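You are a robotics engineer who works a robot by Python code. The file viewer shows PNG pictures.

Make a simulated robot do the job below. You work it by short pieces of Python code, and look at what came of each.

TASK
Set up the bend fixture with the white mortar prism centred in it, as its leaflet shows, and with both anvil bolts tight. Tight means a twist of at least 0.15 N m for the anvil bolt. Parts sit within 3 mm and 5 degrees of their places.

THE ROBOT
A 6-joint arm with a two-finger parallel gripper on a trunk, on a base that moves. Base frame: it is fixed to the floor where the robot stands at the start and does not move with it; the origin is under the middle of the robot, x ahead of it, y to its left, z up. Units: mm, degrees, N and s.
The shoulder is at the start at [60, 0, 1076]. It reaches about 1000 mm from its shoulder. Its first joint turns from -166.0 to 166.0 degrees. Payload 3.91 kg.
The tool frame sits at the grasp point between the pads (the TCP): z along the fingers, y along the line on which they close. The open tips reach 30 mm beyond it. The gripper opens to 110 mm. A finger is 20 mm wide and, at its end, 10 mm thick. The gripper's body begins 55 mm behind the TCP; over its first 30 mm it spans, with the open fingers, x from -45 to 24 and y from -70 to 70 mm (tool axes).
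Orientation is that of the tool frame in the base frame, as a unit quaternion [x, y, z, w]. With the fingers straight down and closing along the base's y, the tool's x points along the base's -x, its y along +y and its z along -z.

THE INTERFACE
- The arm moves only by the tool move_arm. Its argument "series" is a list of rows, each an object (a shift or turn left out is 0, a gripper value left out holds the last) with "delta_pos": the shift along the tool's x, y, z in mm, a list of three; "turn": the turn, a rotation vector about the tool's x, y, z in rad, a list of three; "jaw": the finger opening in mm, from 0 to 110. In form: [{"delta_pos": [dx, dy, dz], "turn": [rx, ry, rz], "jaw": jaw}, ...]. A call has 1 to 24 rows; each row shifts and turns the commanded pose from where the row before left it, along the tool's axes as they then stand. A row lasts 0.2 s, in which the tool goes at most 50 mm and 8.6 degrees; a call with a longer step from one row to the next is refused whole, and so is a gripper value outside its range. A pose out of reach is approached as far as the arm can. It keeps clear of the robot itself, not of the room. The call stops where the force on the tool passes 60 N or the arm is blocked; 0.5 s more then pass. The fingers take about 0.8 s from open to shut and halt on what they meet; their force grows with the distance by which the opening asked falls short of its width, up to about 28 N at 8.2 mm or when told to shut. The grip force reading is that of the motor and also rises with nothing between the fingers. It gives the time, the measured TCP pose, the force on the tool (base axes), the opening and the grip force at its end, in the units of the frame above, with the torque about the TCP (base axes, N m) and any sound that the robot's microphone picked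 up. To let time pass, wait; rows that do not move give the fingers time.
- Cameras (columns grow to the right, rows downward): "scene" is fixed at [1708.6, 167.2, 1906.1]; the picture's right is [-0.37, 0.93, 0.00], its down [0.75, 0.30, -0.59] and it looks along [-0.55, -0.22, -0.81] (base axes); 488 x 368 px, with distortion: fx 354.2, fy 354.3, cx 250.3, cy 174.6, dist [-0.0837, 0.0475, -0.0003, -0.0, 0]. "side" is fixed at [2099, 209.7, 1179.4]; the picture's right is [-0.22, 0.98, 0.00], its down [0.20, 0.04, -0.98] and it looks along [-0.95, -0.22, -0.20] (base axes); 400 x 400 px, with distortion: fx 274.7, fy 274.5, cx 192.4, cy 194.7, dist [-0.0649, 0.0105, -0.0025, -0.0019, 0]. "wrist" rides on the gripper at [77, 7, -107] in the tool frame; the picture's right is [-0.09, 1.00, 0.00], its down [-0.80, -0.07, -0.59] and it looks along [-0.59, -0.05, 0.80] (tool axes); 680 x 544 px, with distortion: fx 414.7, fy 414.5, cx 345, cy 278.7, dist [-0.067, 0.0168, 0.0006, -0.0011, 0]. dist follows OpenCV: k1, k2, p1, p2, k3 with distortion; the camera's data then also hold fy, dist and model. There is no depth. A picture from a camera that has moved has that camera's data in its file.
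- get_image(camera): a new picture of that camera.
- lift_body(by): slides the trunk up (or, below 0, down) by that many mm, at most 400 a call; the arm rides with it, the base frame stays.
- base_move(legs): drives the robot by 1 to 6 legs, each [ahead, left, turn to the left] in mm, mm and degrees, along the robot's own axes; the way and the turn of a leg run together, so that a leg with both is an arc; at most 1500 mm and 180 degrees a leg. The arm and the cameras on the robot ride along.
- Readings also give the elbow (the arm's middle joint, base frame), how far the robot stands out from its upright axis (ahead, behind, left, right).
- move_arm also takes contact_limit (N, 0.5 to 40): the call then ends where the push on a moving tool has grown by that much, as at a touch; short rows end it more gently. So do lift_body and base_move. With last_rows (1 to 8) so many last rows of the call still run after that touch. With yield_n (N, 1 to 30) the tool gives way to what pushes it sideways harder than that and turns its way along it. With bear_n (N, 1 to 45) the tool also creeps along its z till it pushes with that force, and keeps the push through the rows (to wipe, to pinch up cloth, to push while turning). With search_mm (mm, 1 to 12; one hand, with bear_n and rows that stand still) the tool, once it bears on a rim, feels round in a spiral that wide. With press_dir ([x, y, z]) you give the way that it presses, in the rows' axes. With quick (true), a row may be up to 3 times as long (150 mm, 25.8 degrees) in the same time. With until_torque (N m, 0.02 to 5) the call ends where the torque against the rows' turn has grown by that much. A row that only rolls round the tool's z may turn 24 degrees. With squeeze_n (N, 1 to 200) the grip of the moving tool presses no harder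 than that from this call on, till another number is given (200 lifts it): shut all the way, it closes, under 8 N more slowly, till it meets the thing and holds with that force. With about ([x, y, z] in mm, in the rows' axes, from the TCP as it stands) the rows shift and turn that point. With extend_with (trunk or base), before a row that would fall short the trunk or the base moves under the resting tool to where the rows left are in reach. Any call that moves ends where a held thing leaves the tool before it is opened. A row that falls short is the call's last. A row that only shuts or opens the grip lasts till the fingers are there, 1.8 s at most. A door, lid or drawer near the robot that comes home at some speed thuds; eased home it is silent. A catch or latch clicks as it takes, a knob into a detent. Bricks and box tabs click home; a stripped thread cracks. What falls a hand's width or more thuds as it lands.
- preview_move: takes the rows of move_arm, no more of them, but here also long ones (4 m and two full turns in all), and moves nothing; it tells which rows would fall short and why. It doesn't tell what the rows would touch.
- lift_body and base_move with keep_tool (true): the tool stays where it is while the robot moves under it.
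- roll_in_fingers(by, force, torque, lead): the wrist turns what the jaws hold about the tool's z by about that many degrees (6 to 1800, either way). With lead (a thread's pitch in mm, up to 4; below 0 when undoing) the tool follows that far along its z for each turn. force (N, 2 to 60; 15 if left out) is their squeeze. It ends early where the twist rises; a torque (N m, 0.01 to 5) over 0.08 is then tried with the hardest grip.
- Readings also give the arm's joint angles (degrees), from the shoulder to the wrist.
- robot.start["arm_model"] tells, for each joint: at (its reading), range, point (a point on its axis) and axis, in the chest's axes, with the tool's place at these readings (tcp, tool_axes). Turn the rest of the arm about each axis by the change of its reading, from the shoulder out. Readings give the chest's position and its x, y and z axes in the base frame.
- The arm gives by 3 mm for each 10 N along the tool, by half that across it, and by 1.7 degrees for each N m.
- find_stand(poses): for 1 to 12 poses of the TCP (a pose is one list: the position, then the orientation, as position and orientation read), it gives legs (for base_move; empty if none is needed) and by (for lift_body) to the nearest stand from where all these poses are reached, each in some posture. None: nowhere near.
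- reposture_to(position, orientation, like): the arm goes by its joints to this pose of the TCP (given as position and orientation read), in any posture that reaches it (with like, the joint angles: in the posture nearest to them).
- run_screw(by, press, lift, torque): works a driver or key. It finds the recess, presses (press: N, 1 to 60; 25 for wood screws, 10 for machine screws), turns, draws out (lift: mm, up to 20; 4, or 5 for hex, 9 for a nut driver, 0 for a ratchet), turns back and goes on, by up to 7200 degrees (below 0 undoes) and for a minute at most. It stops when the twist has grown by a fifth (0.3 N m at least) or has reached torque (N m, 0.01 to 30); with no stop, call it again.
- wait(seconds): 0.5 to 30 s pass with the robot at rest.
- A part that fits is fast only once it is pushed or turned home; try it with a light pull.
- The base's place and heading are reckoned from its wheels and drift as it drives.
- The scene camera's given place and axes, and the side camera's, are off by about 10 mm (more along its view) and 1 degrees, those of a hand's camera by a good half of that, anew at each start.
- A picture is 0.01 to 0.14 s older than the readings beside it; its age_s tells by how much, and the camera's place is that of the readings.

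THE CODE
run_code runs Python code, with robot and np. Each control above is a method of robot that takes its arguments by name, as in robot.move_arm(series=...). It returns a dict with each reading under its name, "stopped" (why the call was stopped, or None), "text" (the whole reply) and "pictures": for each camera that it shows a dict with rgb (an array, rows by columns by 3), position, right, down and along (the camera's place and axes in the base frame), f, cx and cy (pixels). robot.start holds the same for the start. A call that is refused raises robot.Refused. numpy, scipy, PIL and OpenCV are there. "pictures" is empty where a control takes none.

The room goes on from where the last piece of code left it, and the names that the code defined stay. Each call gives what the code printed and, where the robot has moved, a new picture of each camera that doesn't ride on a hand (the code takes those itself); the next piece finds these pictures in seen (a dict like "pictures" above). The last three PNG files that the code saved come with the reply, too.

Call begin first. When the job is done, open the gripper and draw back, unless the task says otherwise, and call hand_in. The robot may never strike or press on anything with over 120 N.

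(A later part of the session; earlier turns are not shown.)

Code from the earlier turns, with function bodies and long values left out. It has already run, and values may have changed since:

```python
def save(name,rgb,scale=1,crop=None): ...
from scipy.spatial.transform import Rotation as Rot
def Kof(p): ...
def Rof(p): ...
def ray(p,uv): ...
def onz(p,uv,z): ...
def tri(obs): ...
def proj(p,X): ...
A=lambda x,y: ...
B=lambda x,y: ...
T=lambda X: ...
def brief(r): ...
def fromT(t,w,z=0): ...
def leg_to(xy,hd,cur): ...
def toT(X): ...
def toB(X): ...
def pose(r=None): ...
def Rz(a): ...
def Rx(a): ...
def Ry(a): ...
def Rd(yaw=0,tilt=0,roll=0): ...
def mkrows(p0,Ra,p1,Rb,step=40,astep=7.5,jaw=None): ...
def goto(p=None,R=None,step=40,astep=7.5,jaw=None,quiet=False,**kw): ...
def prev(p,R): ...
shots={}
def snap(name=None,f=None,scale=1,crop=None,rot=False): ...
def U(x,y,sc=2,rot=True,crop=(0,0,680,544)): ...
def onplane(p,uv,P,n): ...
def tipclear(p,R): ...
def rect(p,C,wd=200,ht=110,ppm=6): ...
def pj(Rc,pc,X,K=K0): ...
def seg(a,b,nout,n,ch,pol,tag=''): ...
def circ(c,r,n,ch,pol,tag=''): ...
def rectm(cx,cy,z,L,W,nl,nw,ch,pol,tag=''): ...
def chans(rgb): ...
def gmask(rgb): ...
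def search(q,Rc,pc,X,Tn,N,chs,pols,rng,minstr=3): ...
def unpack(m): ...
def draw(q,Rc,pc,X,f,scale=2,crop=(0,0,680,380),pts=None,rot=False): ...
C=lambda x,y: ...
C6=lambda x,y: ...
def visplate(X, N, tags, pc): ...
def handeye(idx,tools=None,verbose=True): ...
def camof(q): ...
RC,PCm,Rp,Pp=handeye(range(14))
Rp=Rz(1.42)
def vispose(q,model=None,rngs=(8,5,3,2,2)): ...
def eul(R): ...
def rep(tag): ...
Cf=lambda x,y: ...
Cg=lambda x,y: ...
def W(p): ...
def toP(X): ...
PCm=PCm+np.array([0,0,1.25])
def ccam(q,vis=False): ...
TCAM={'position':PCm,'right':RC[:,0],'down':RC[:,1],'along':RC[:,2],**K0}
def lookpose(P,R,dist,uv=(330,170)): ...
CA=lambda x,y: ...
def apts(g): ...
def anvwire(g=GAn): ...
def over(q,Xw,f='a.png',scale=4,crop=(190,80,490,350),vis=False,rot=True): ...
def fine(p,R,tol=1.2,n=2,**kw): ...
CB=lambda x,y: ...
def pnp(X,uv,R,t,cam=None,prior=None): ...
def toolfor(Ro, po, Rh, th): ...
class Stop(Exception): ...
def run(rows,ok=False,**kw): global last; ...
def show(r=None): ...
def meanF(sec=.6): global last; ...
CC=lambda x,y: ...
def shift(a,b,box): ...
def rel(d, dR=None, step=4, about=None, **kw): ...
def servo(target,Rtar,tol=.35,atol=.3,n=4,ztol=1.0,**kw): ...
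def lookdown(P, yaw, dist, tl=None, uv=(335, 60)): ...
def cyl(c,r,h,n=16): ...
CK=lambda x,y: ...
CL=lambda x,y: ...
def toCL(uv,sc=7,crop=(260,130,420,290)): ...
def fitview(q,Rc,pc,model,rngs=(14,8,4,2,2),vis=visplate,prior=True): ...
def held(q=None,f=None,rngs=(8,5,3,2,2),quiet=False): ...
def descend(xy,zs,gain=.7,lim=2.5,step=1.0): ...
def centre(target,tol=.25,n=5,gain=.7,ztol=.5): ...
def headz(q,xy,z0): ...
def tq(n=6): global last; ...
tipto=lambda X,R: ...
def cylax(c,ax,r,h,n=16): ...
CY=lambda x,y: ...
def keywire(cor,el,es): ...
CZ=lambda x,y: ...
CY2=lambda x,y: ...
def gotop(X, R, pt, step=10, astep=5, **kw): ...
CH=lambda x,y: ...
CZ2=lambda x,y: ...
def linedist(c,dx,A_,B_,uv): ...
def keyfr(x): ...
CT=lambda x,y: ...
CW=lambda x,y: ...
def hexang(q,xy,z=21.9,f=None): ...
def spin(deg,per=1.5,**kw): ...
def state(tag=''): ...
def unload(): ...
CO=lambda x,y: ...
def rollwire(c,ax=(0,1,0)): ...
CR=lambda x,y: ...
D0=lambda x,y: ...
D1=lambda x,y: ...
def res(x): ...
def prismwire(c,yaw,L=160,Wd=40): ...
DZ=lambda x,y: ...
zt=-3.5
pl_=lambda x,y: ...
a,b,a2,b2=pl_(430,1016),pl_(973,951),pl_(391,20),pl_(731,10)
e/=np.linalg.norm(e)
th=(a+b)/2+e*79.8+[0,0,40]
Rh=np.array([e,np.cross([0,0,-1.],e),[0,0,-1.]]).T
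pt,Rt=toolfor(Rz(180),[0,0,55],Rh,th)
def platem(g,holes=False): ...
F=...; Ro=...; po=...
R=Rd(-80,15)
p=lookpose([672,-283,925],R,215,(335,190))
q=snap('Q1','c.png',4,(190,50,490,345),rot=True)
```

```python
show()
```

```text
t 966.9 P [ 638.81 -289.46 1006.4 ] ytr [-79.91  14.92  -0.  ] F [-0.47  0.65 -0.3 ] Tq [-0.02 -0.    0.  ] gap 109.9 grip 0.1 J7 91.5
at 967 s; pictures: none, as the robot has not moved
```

```python
cr=(190,50,490,345)
u=lambda x,y:U(x,y,4,True,cr)
c0,c1=ccam(shots['Q0']),ccam(shots['Q1'])
for n,a,b in [('p1 top',(394,318),(590,540)),('p1 sh',(418,492),(597,696)),('p1 base',(479,962),(615,1088)),('p2 top',(842,275),(615,238)),('p2 sh',(832,448),(618,393))]:
    print(n,tri([(c0,u(*a)),(c1,u(*b))]))
print(onz(c0,u(806,925),844.4),onz(c0,u(479,962),844.4),onz(c1,u(615,1088),844.4))
def postwire(b,ax=(0,0,1)):
    ax=np.array(ax,float);ax/=np.linalg.norm(ax)
    e1=np.cross([0,1,0],ax);e1/=np.linalg.norm(e1);e2=np.cross(ax,e1)
    P=[]
    for r,z in [(8,22),(8,115.5),(5,115.5),(5,135),(3.5,140)]:
        for a in np.arange(20)*np.pi/10: P.append(np.array(b)+ax*z+r*(np.cos(a)*e1+np.sin(a)*e2))
    return np.array(P)
X=np.vstack([postwire((648,-284.3,823)),postwire((697.5,-282.8,823))])
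over(shots['Q0'],X,'a.png',4,cr); over(shots['Q1'],X,'b.png',4,cr)
q=snap(None,'c.png',2,rot=True)
```

```text
p1 top (array([ 648.35, -282.78,  962.37]), [0.24253280514310332, 0.24253280514299264])
p1 sh (array([ 648.38, -282.68,  936.69]), [0.44595364428952383, 0.4459536442894605])
p1 base (array([ 648.1 , -282.64,  841.18]), [0.6708884208793165, 0.6708884208794542])
p2 top (array([ 698.39, -281.68,  962.51]), [0.3001233409569971, 0.3001233409570348])
p2 sh (array([ 698.23, -281.39,  936.69]), [0.7182810907532661, 0.7182810907533491])
[ 698.58 -283.25  844.4 ] [ 648.75 -284.22  844.4 ] [ 646.05 -283.23  844.4 ]
at 967 s; pictures: a.png, b.png, c.png
```

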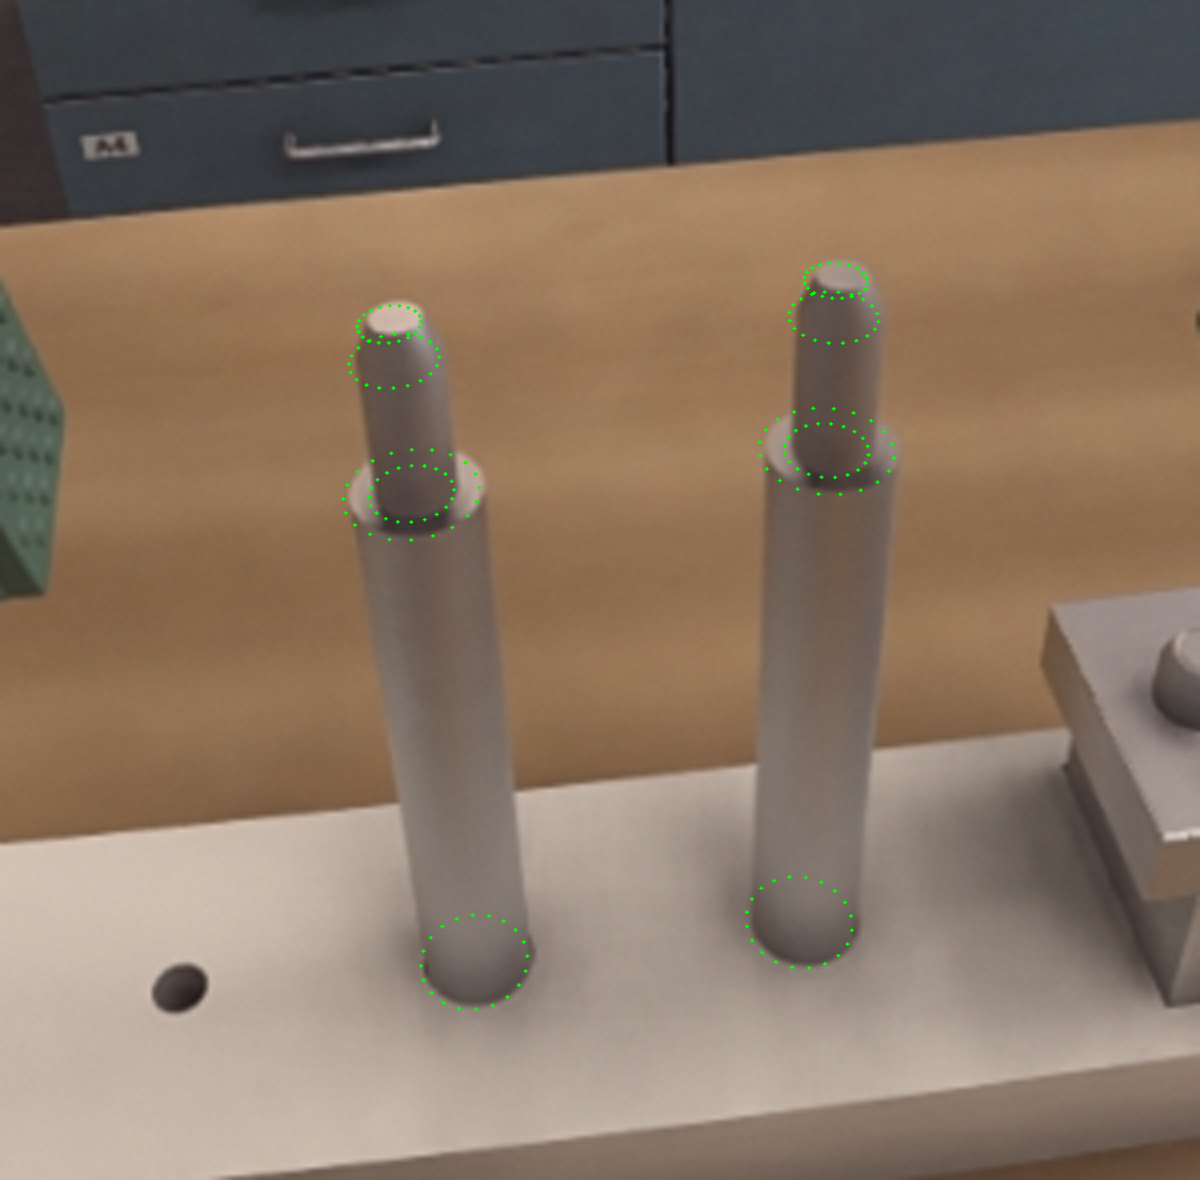

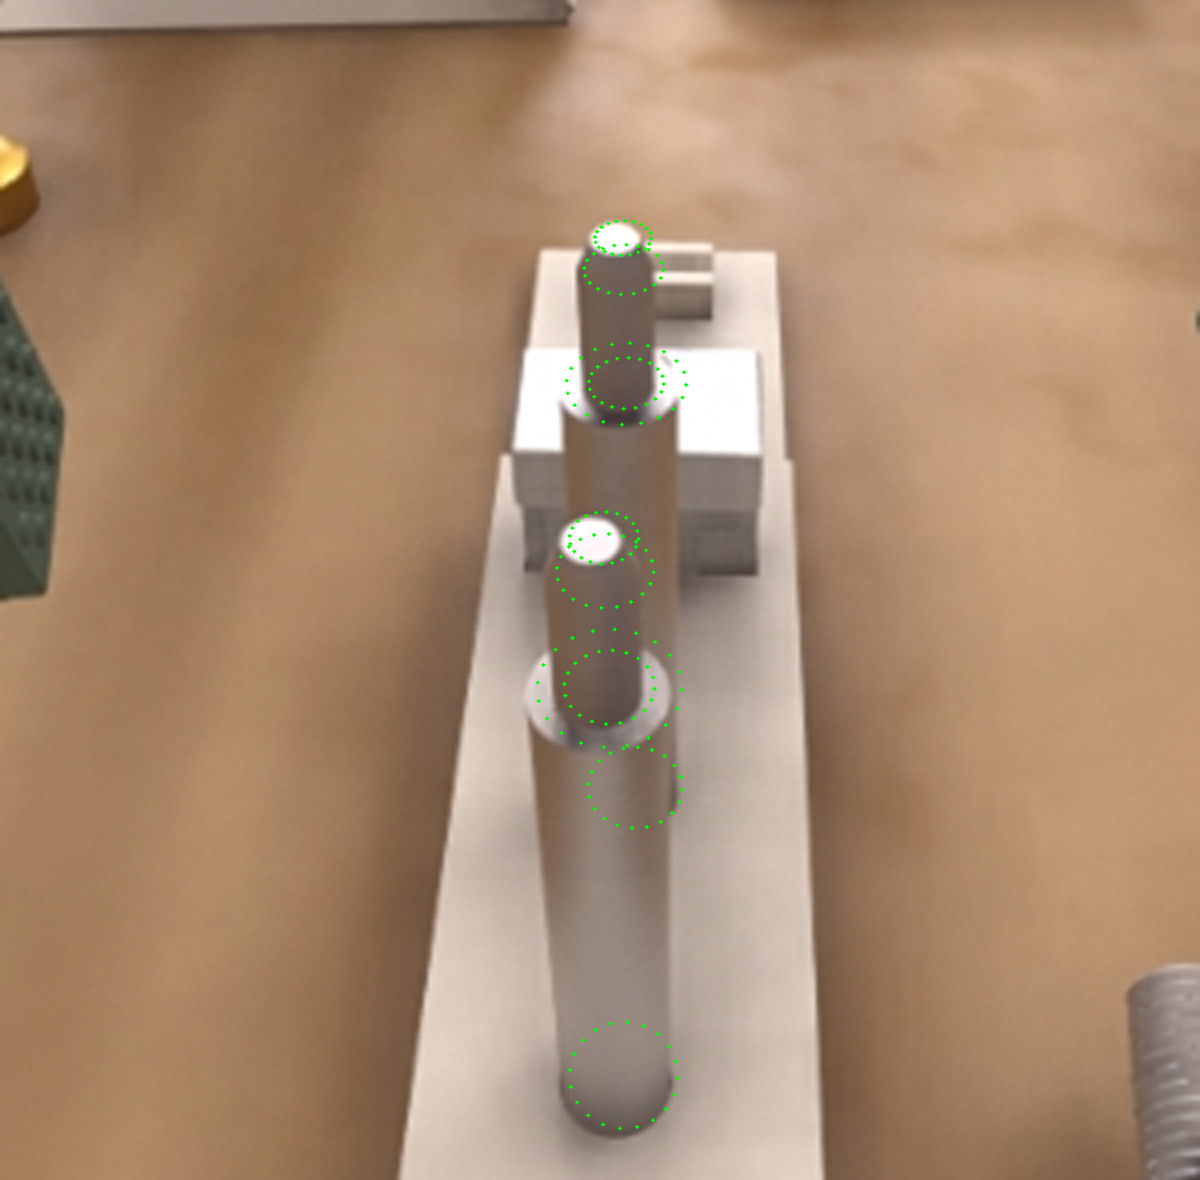

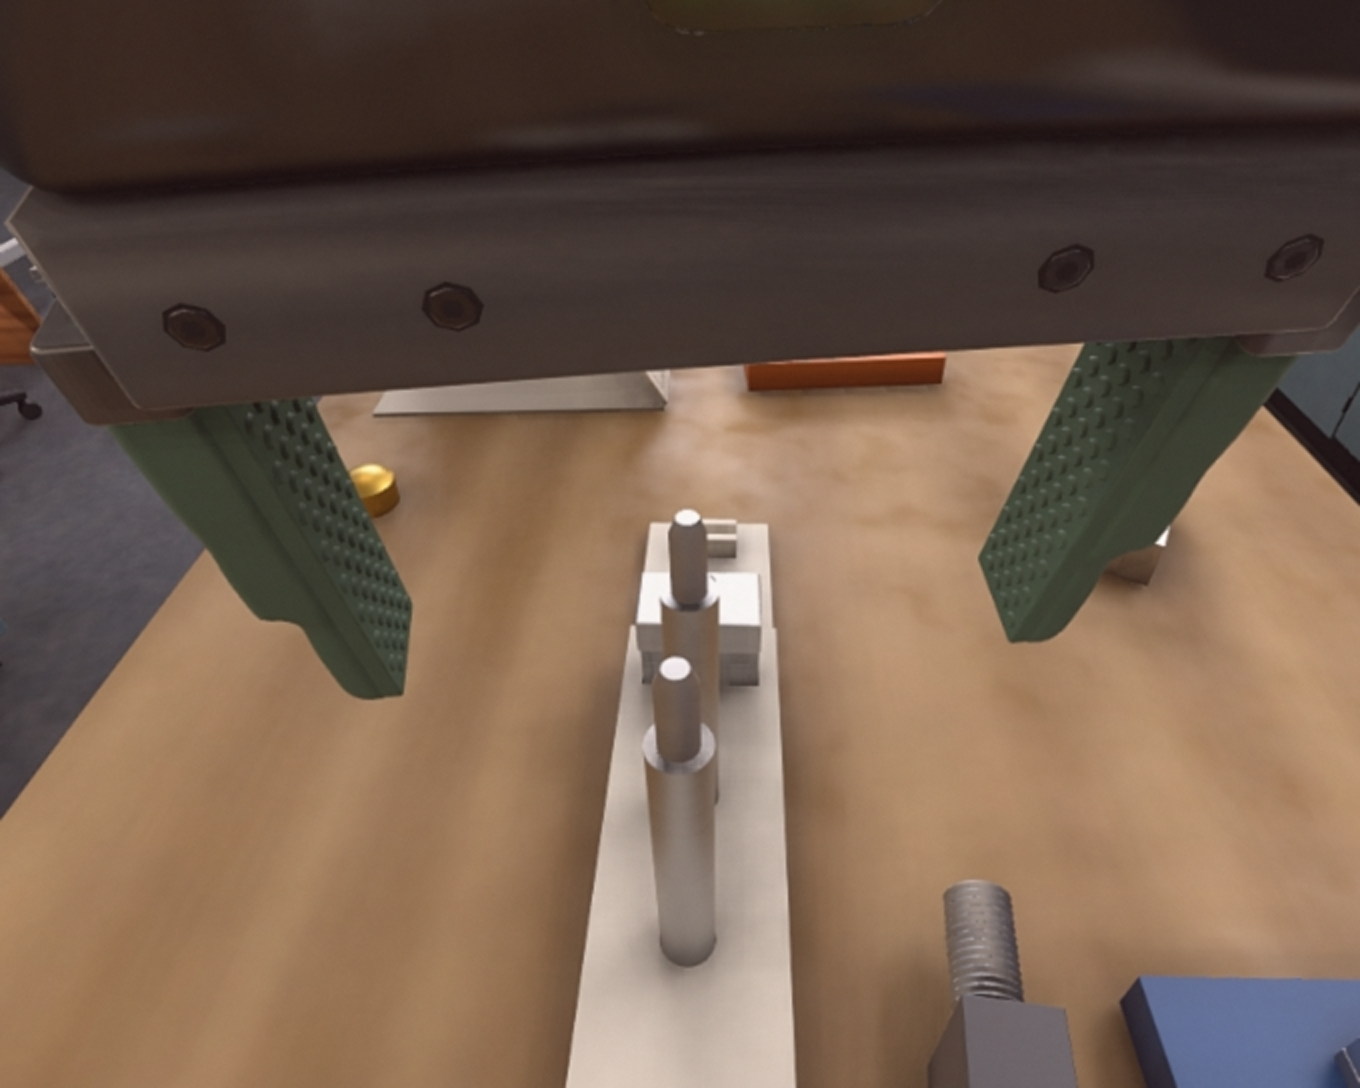

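```python
P1=np.array([648.3,-282.8]);P2=np.array([698.4,-281.6])
goto([645,-286,1025],Rd(-80,10))
prev(np.r_[P1,920],Rd(1.4,0))
goto(np.r_[P1,1020],Rd(1.4,0),jaw=36)
goto(np.r_[P1,975],Rd(1.4,0),step=10,contact_limit=4)
X=np.vstack([postwire(np.r_[P1,822.5]),postwire(np.r_[P2,822.5])])
q=snap('Q2'); over(q,X,'a.png',4,cr)
```

```text
t 967.6 P [ 644.95 -286.51 1024.6 ] ytr [-79.95  10.25  -0.06] F [-0.89  0.72  0.1 ] Tq [ 0.03 -0.   -0.01] gap 109.9 grip 0.0 J7 85.4
every row is in reach
t 970.4 P [ 648.25 -283.74 1020.  ] ytr [1.56 0.   0.  ] F [-0.04  0.22  1.  ] Tq [-0.01  0.   -0.04] gap 36.2 grip 0.0 J7 -4.7
t 972.8 P [ 648.27 -282.74  976.7 ] ytr [1.45 0.   0.  ] F [-0.18  0.24  0.  ] Tq [-0.03  0.01  0.01] gap 36.2 grip 0.1 J7 -4.5
at 973 s; pictures: scene, side, a.png
```

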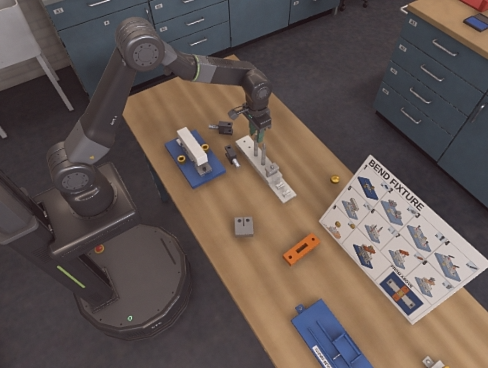

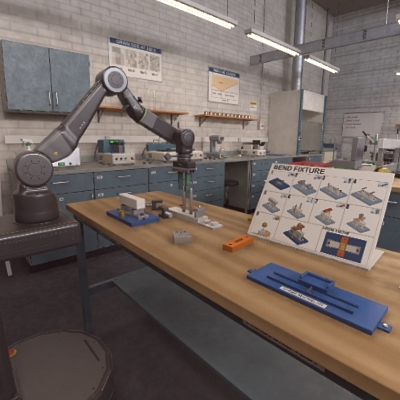

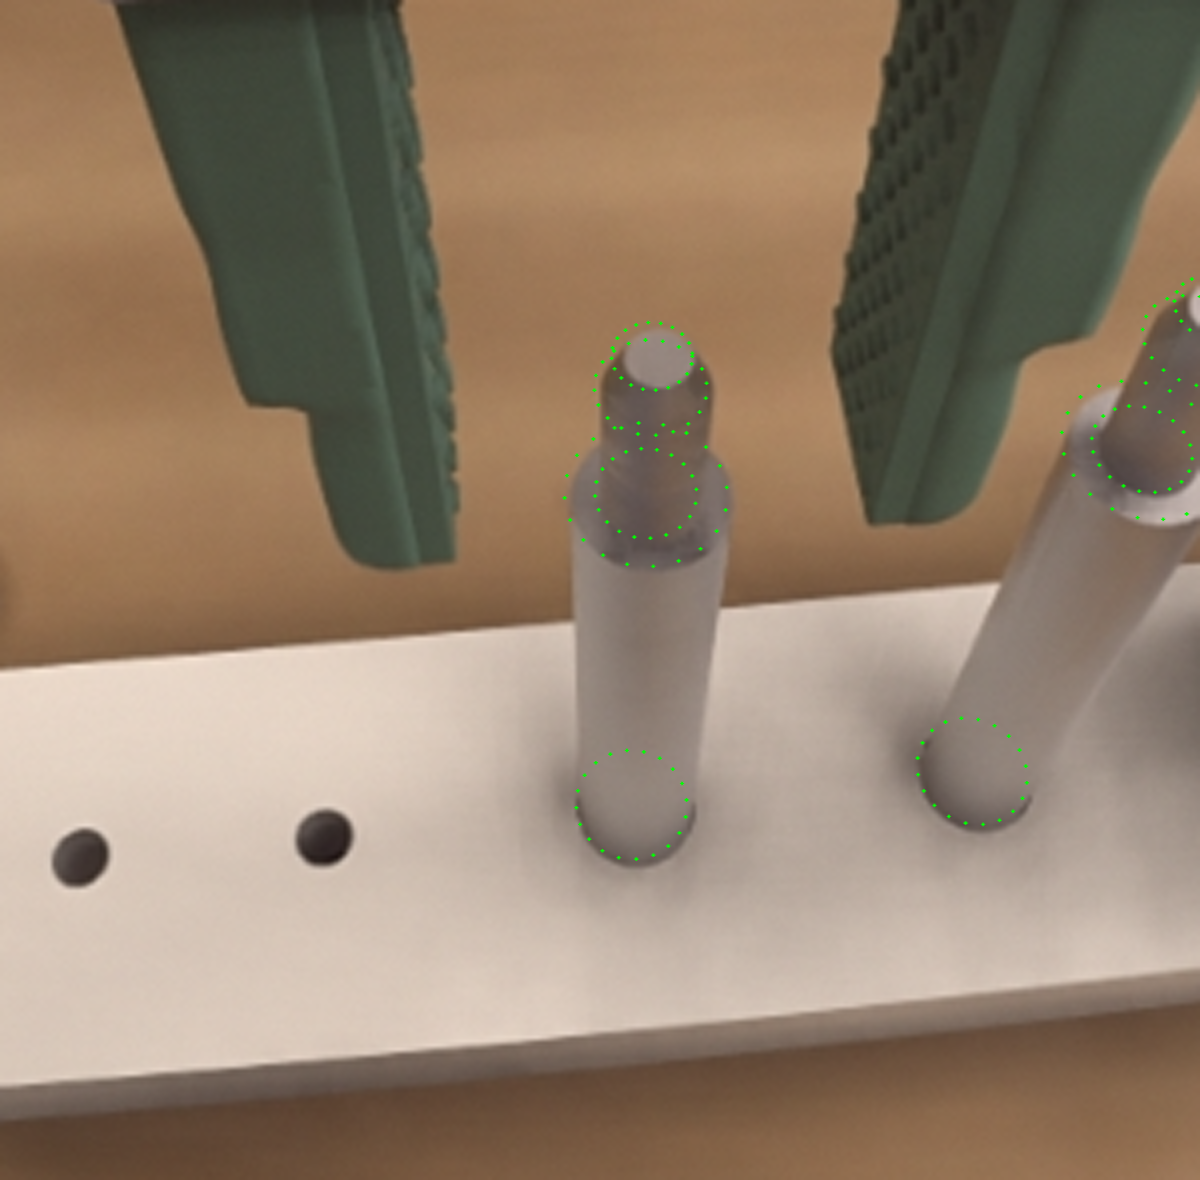

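```python
P1=np.array([648.6,-283.1])
goto(np.r_[P1,921],Rd(1.4,0),step=6,contact_limit=4)
q=snap('Q3'); over(q,X,'a.png',4,cr); print(meanF())
```

```text
t 975.4 P [ 648.26 -282.38  918.9 ] ytr [ 1.45 -0.11 -0.03] F [ 0.51 -0.37  0.6 ] Tq [-0.02 -0.02  0.01] gap 36.2 grip 0.2 J7 -4.5
[ 0.09 -0.09  0.28]
at 976 s; pictures: scene, side, a.png
```

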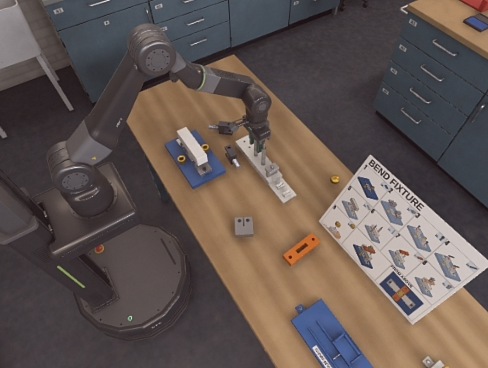

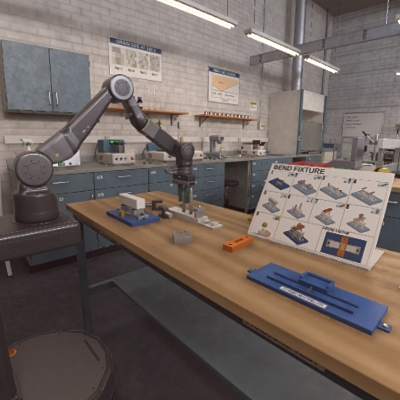

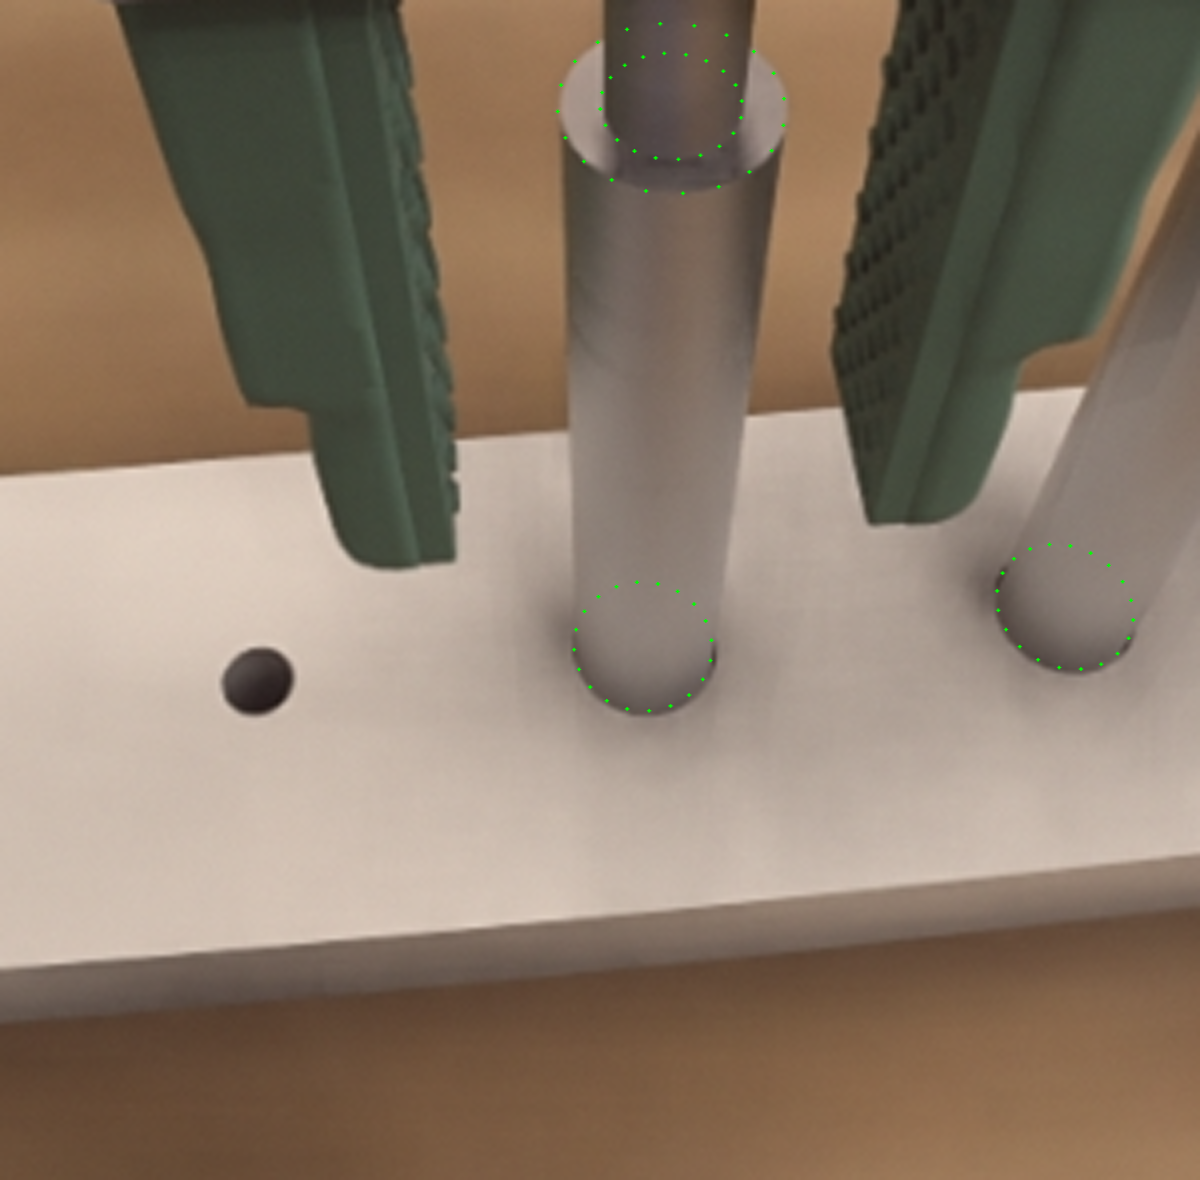

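```python
Z={'delta_pos':[0,0,0],'turn':[0,0,0]}
r=run([dict(Z,jaw=20)]); show()
r=run([dict(Z,jaw=0)],squeeze_n=7); show(); print(meanF())
r=run([dict(Z,jaw=0),Z,Z],squeeze_n=200); show(); print(meanF())
q=snap('Q4'); over(q,X,'a.png',4,cr)
pg,Rg=pose()
r=rel([0,0,8],step=2,contact_limit=8); show(); print(meanF())
q=snap('Q5'); over(q,X,'b.png',4,cr)
```

```text
t 977.1 P [ 648.33 -282.82  918.6 ] ytr [ 1.45 -0.11 -0.03] F [-0.32 -0.23 -0.8 ] Tq [-0.03 -0.02 -0.03] gap 20.0 grip 0.0 J7 -4.6
   >> ['mean force: [-0.17, -0.03, 0.08]']
t 978.2 P [ 648.73 -282.53  919.  ] ytr [ 1.34 -0.07  0.22] F [0.22 0.9  0.3 ] Tq [-0.01 -0.04  0.  ] gap 15.8 grip 5.2 J7 -4.8
   >> ['mean force: [0.24, 0.21, -0.07]']
[ 0.91 -0.03 -0.46]
t 979.5 P [ 648.48 -282.35  919.  ] ytr [ 1.45 -0.25  0.04] F [1.1  0.18 0.1 ] Tq [-0.02 -0.09  0.  ] gap 15.5 grip 27.1 J7 -4.6
   >> ['mean force: [0.25, 0.46, 0.39]']
[ 0.41 -0.15 -0.18]
t 981.2 P [ 648.05 -281.92  927.4 ] ytr [ 1.45 -0.25  0.04] F [ 1.05 -0.6  -2.1 ] Tq [ 0.01 -0.14  0.06] gap 15.4 grip 27.4 J7 -4.5
[ 0.48 -0.33 -1.32]
at 982 s; pictures: scene, side, a.png, b.png
```

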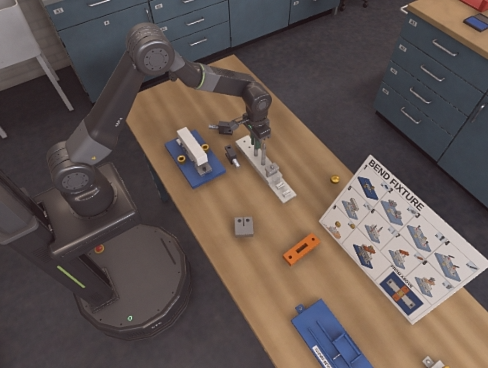

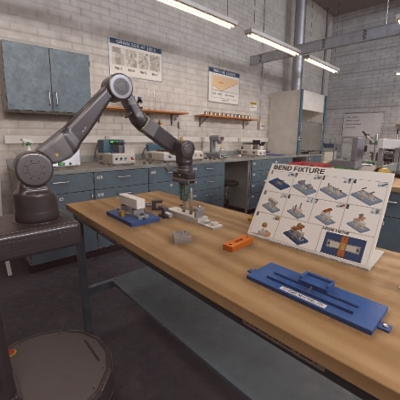

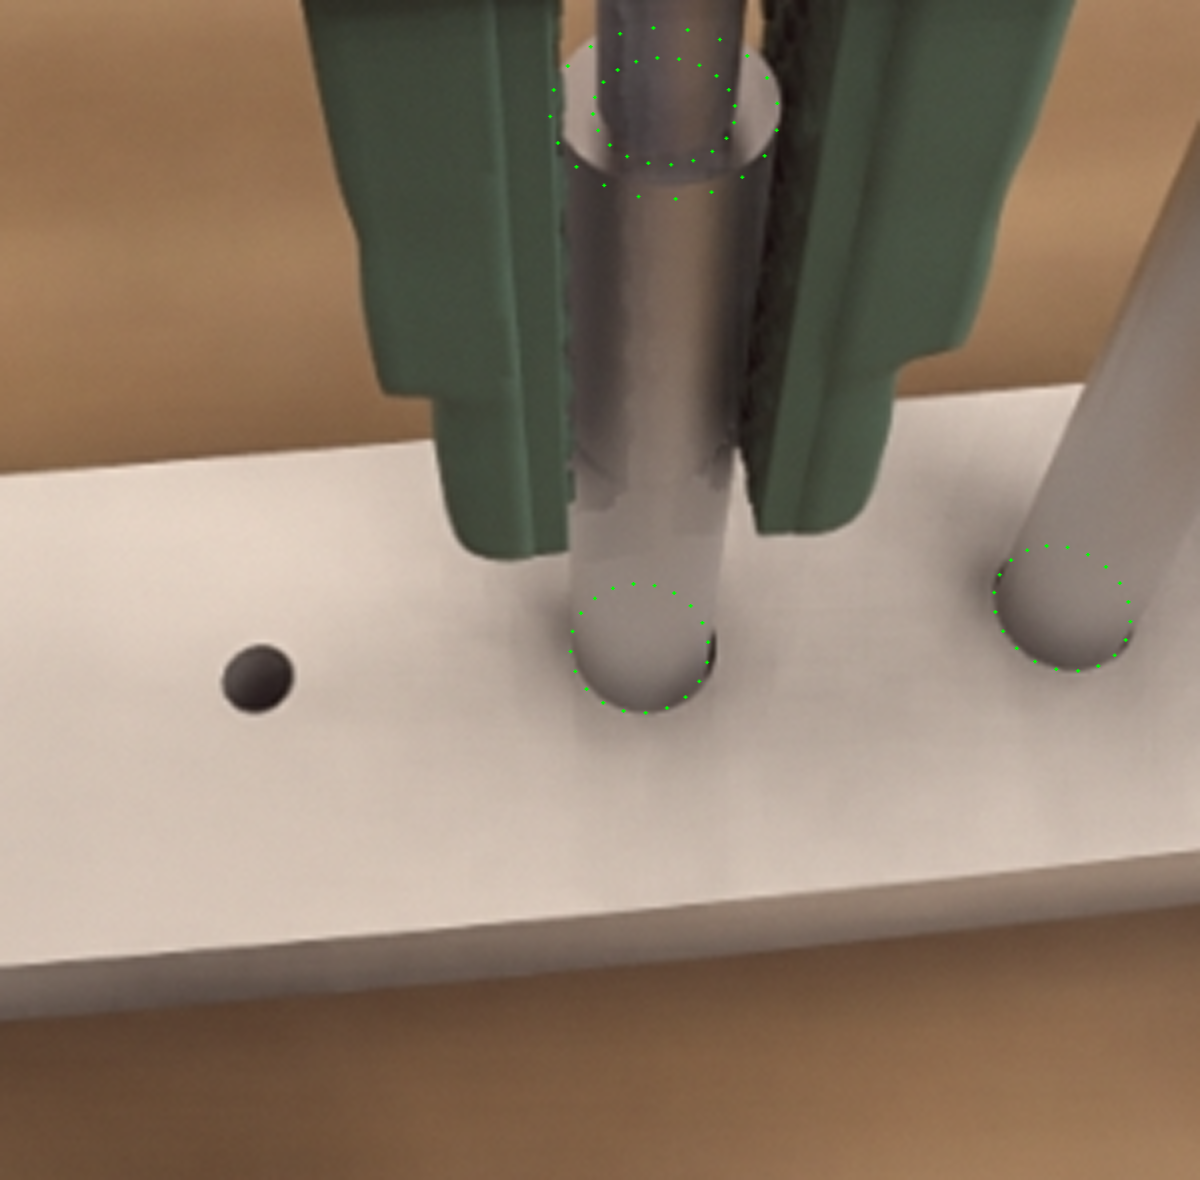

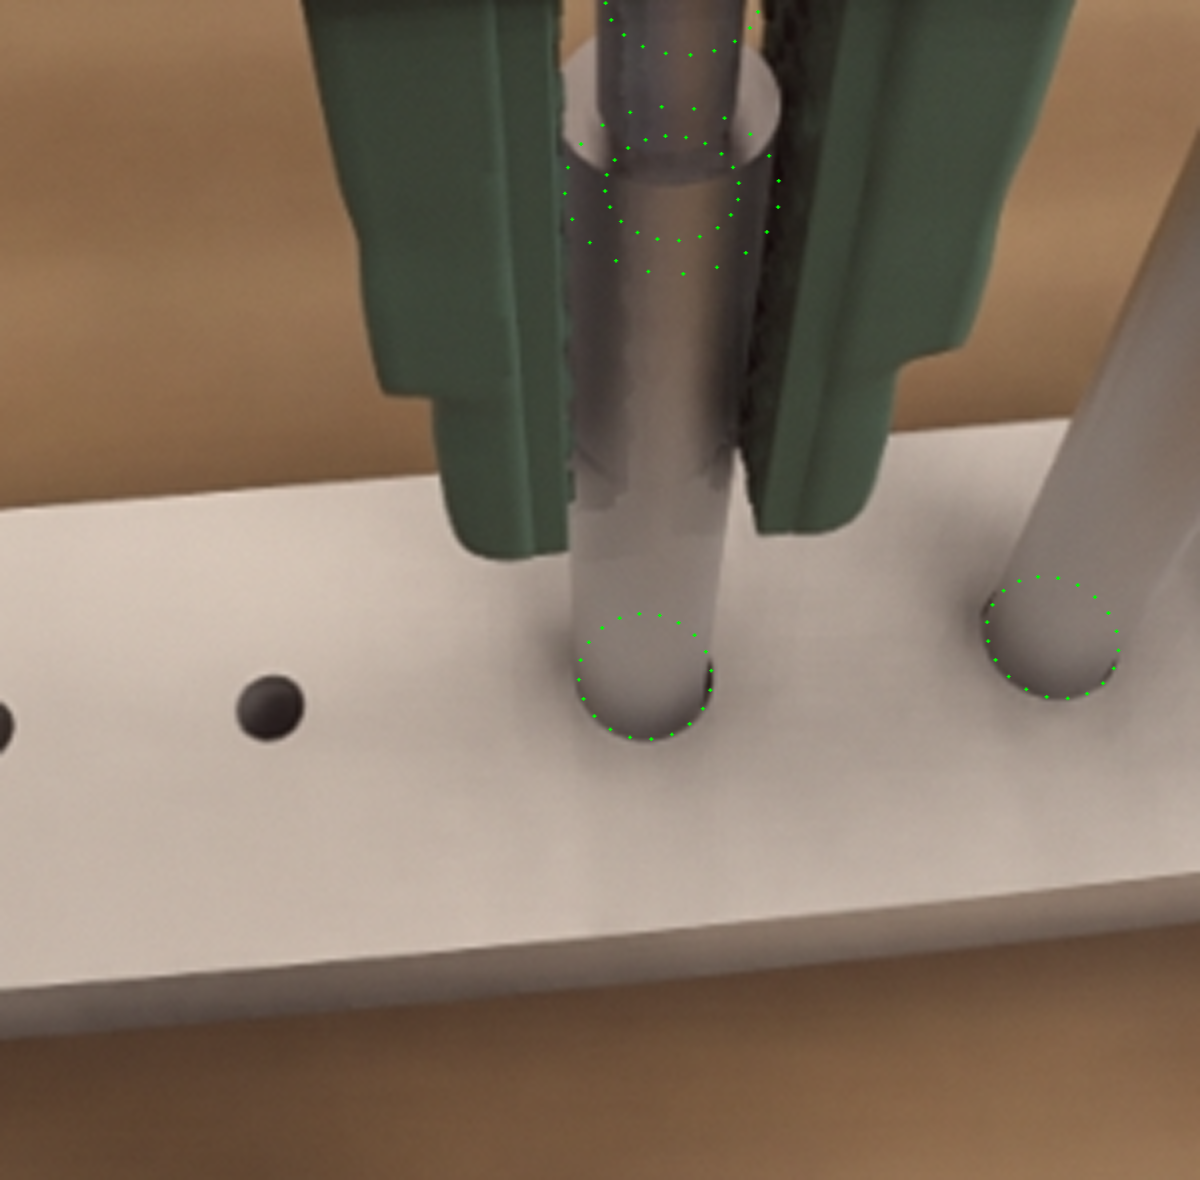

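```python
r=rel([0,0,22],step=3,contact_limit=8); show(); print(meanF())
q=snap('Q6'); 
print(Rg.T@(np.r_[P1,822.5]-pg), Rg.T@np.array([0,0,1]))
b=Rg.T@(np.r_[P1,822.5]-pg); ax=Rg.T@np.array([0,0,1])
draw(q,RC,PCm,np.vstack([postwire(b,ax),cyl(b,8,[0],20)]),'a.png',4,cr,rot=True)
r=rel([0,0,50],step=8); show()
q=snap('Q7','b.png',4,cr,rot=True)
```

```text
t 983.7 P [ 646.8  -281.22  948.7 ] ytr [ 1.45 -0.18  0.19] F [ 0.91  0.78 -0.7 ] Tq [-0.    0.02 -0.02] gap 15.4 grip 28.2 J7 -4.6
[ 0.07 -0.08 -2.02]
[ 0.33 -0.17 96.5 ] [ 0.  0. -1.]
t 986.2 P [ 648.52 -282.07  999.3 ] ytr [ 1.45 -0.18  0.19] F [ 0.54 -0.23 -1.7 ] Tq [0.01 0.01 0.02] gap 15.4 grip 27.7 J7 -4.7
at 986 s; pictures: scene, side, a.png, b.png
```

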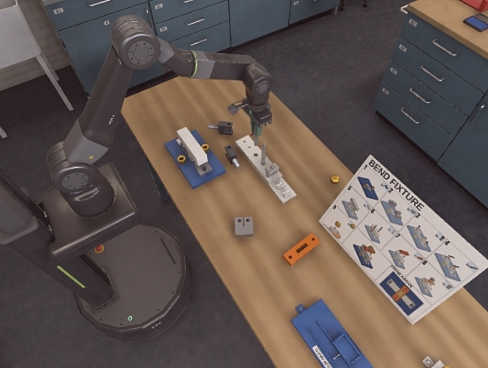

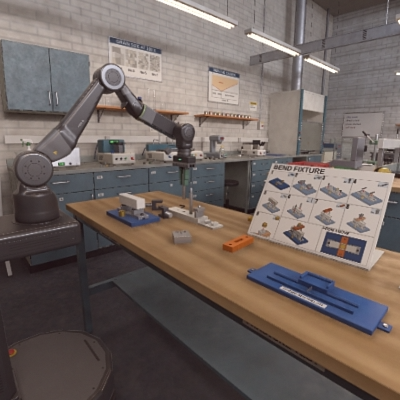

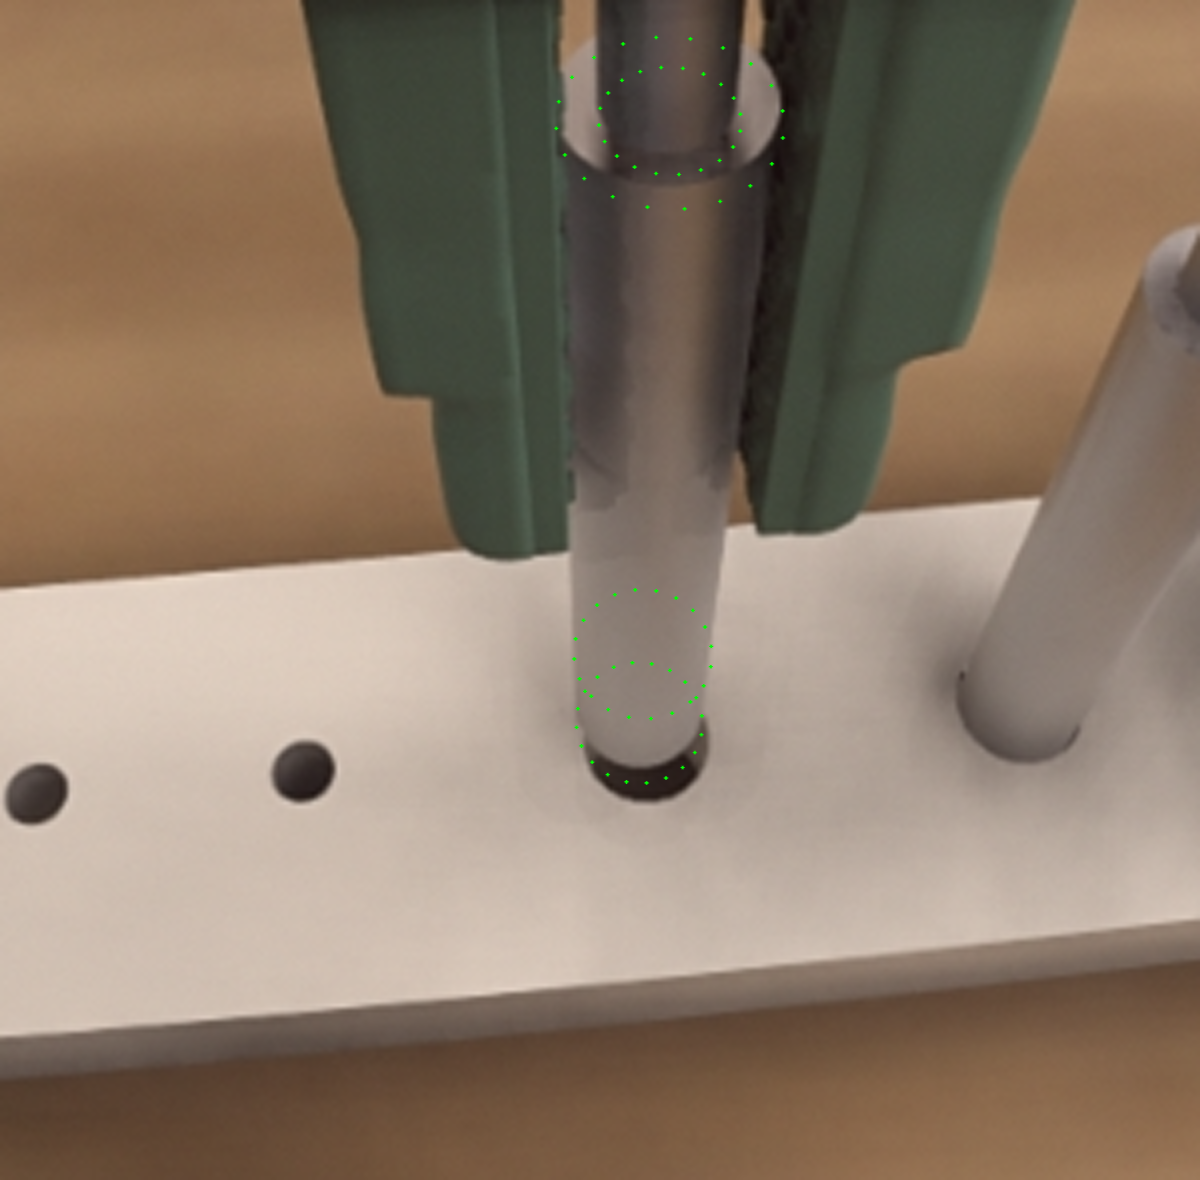

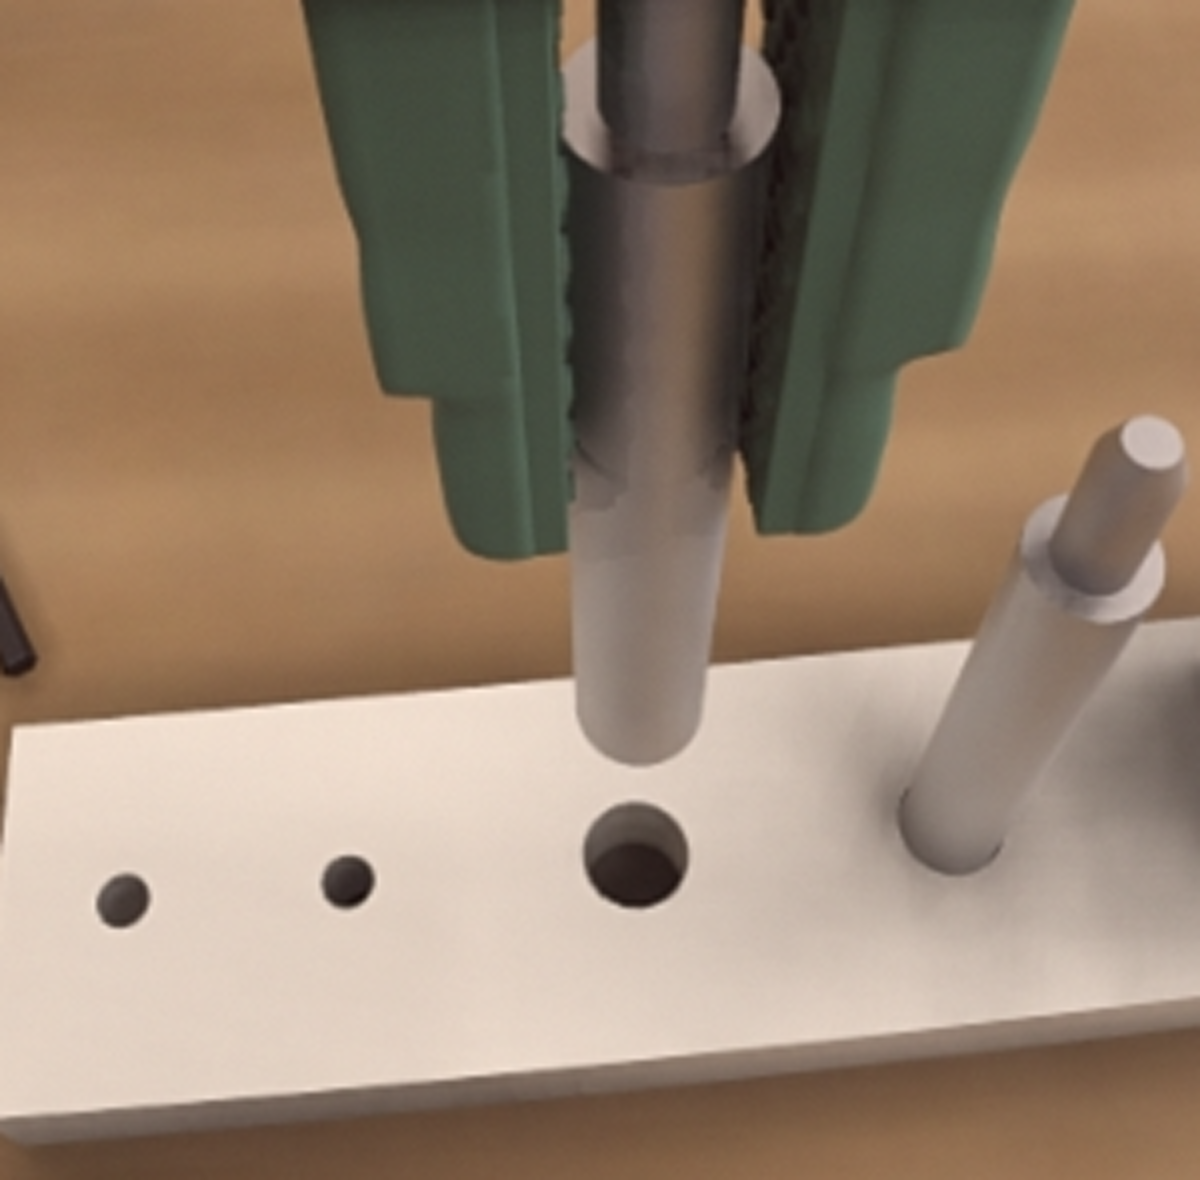

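```python
th=np.array([0.3,-0.1,96.5]); Rt=Rd(1.42,0.7); Rh=Rt.T@Rp
tp,tR=toolfor(np.eye(3),[0,75,65],Rh,th); print(tp)
goto(tp,tR,step=15)
tp,tR=toolfor(np.eye(3),[0,50,45],Rh,th)
goto(tp,tR,step=5,contact_limit=4)
q,po,Ro=held(f='b.png')
def bushw(y,z=22): return W(np.vstack([cyl((0,y,0),14,[z],30),cyl((0,y,0),8.5,[z],20)])) if False else np.array([W(p) for p in np.vstack([cyl((0,y,0),14,[z],30),cyl((0,y,0),8.5,[z],20)])])
over(q,bushw(50),'a.png',4,cr,vis=True)
```

```text
[ 526.9  -412.22 1002.35]
t 989.2 P [ 526.06 -412.03 1002.4 ] ytr [1.45 0.51 0.28] F [-0.44 -0.93 -1.5 ] Tq [-0.    0.02 -0.03] gap 15.4 grip 27.3 J7 9.5
t 991.1 P [ 527.3  -438.65  982.6 ] ytr [1.34 0.94 0.05] F [ 0.13 -0.52 -2.  ] Tq [ 0.   -0.02 -0.01] gap 15.4 grip 27.3 J7 10.6
  held at [-0.14 49.07 45.  ] tool [-0.05  0.94 -0.01] n 59 res 0.05 F [ 0.13 -0.52 -2.  ]
at 991 s; pictures: scene, side, b.png, a.png
```

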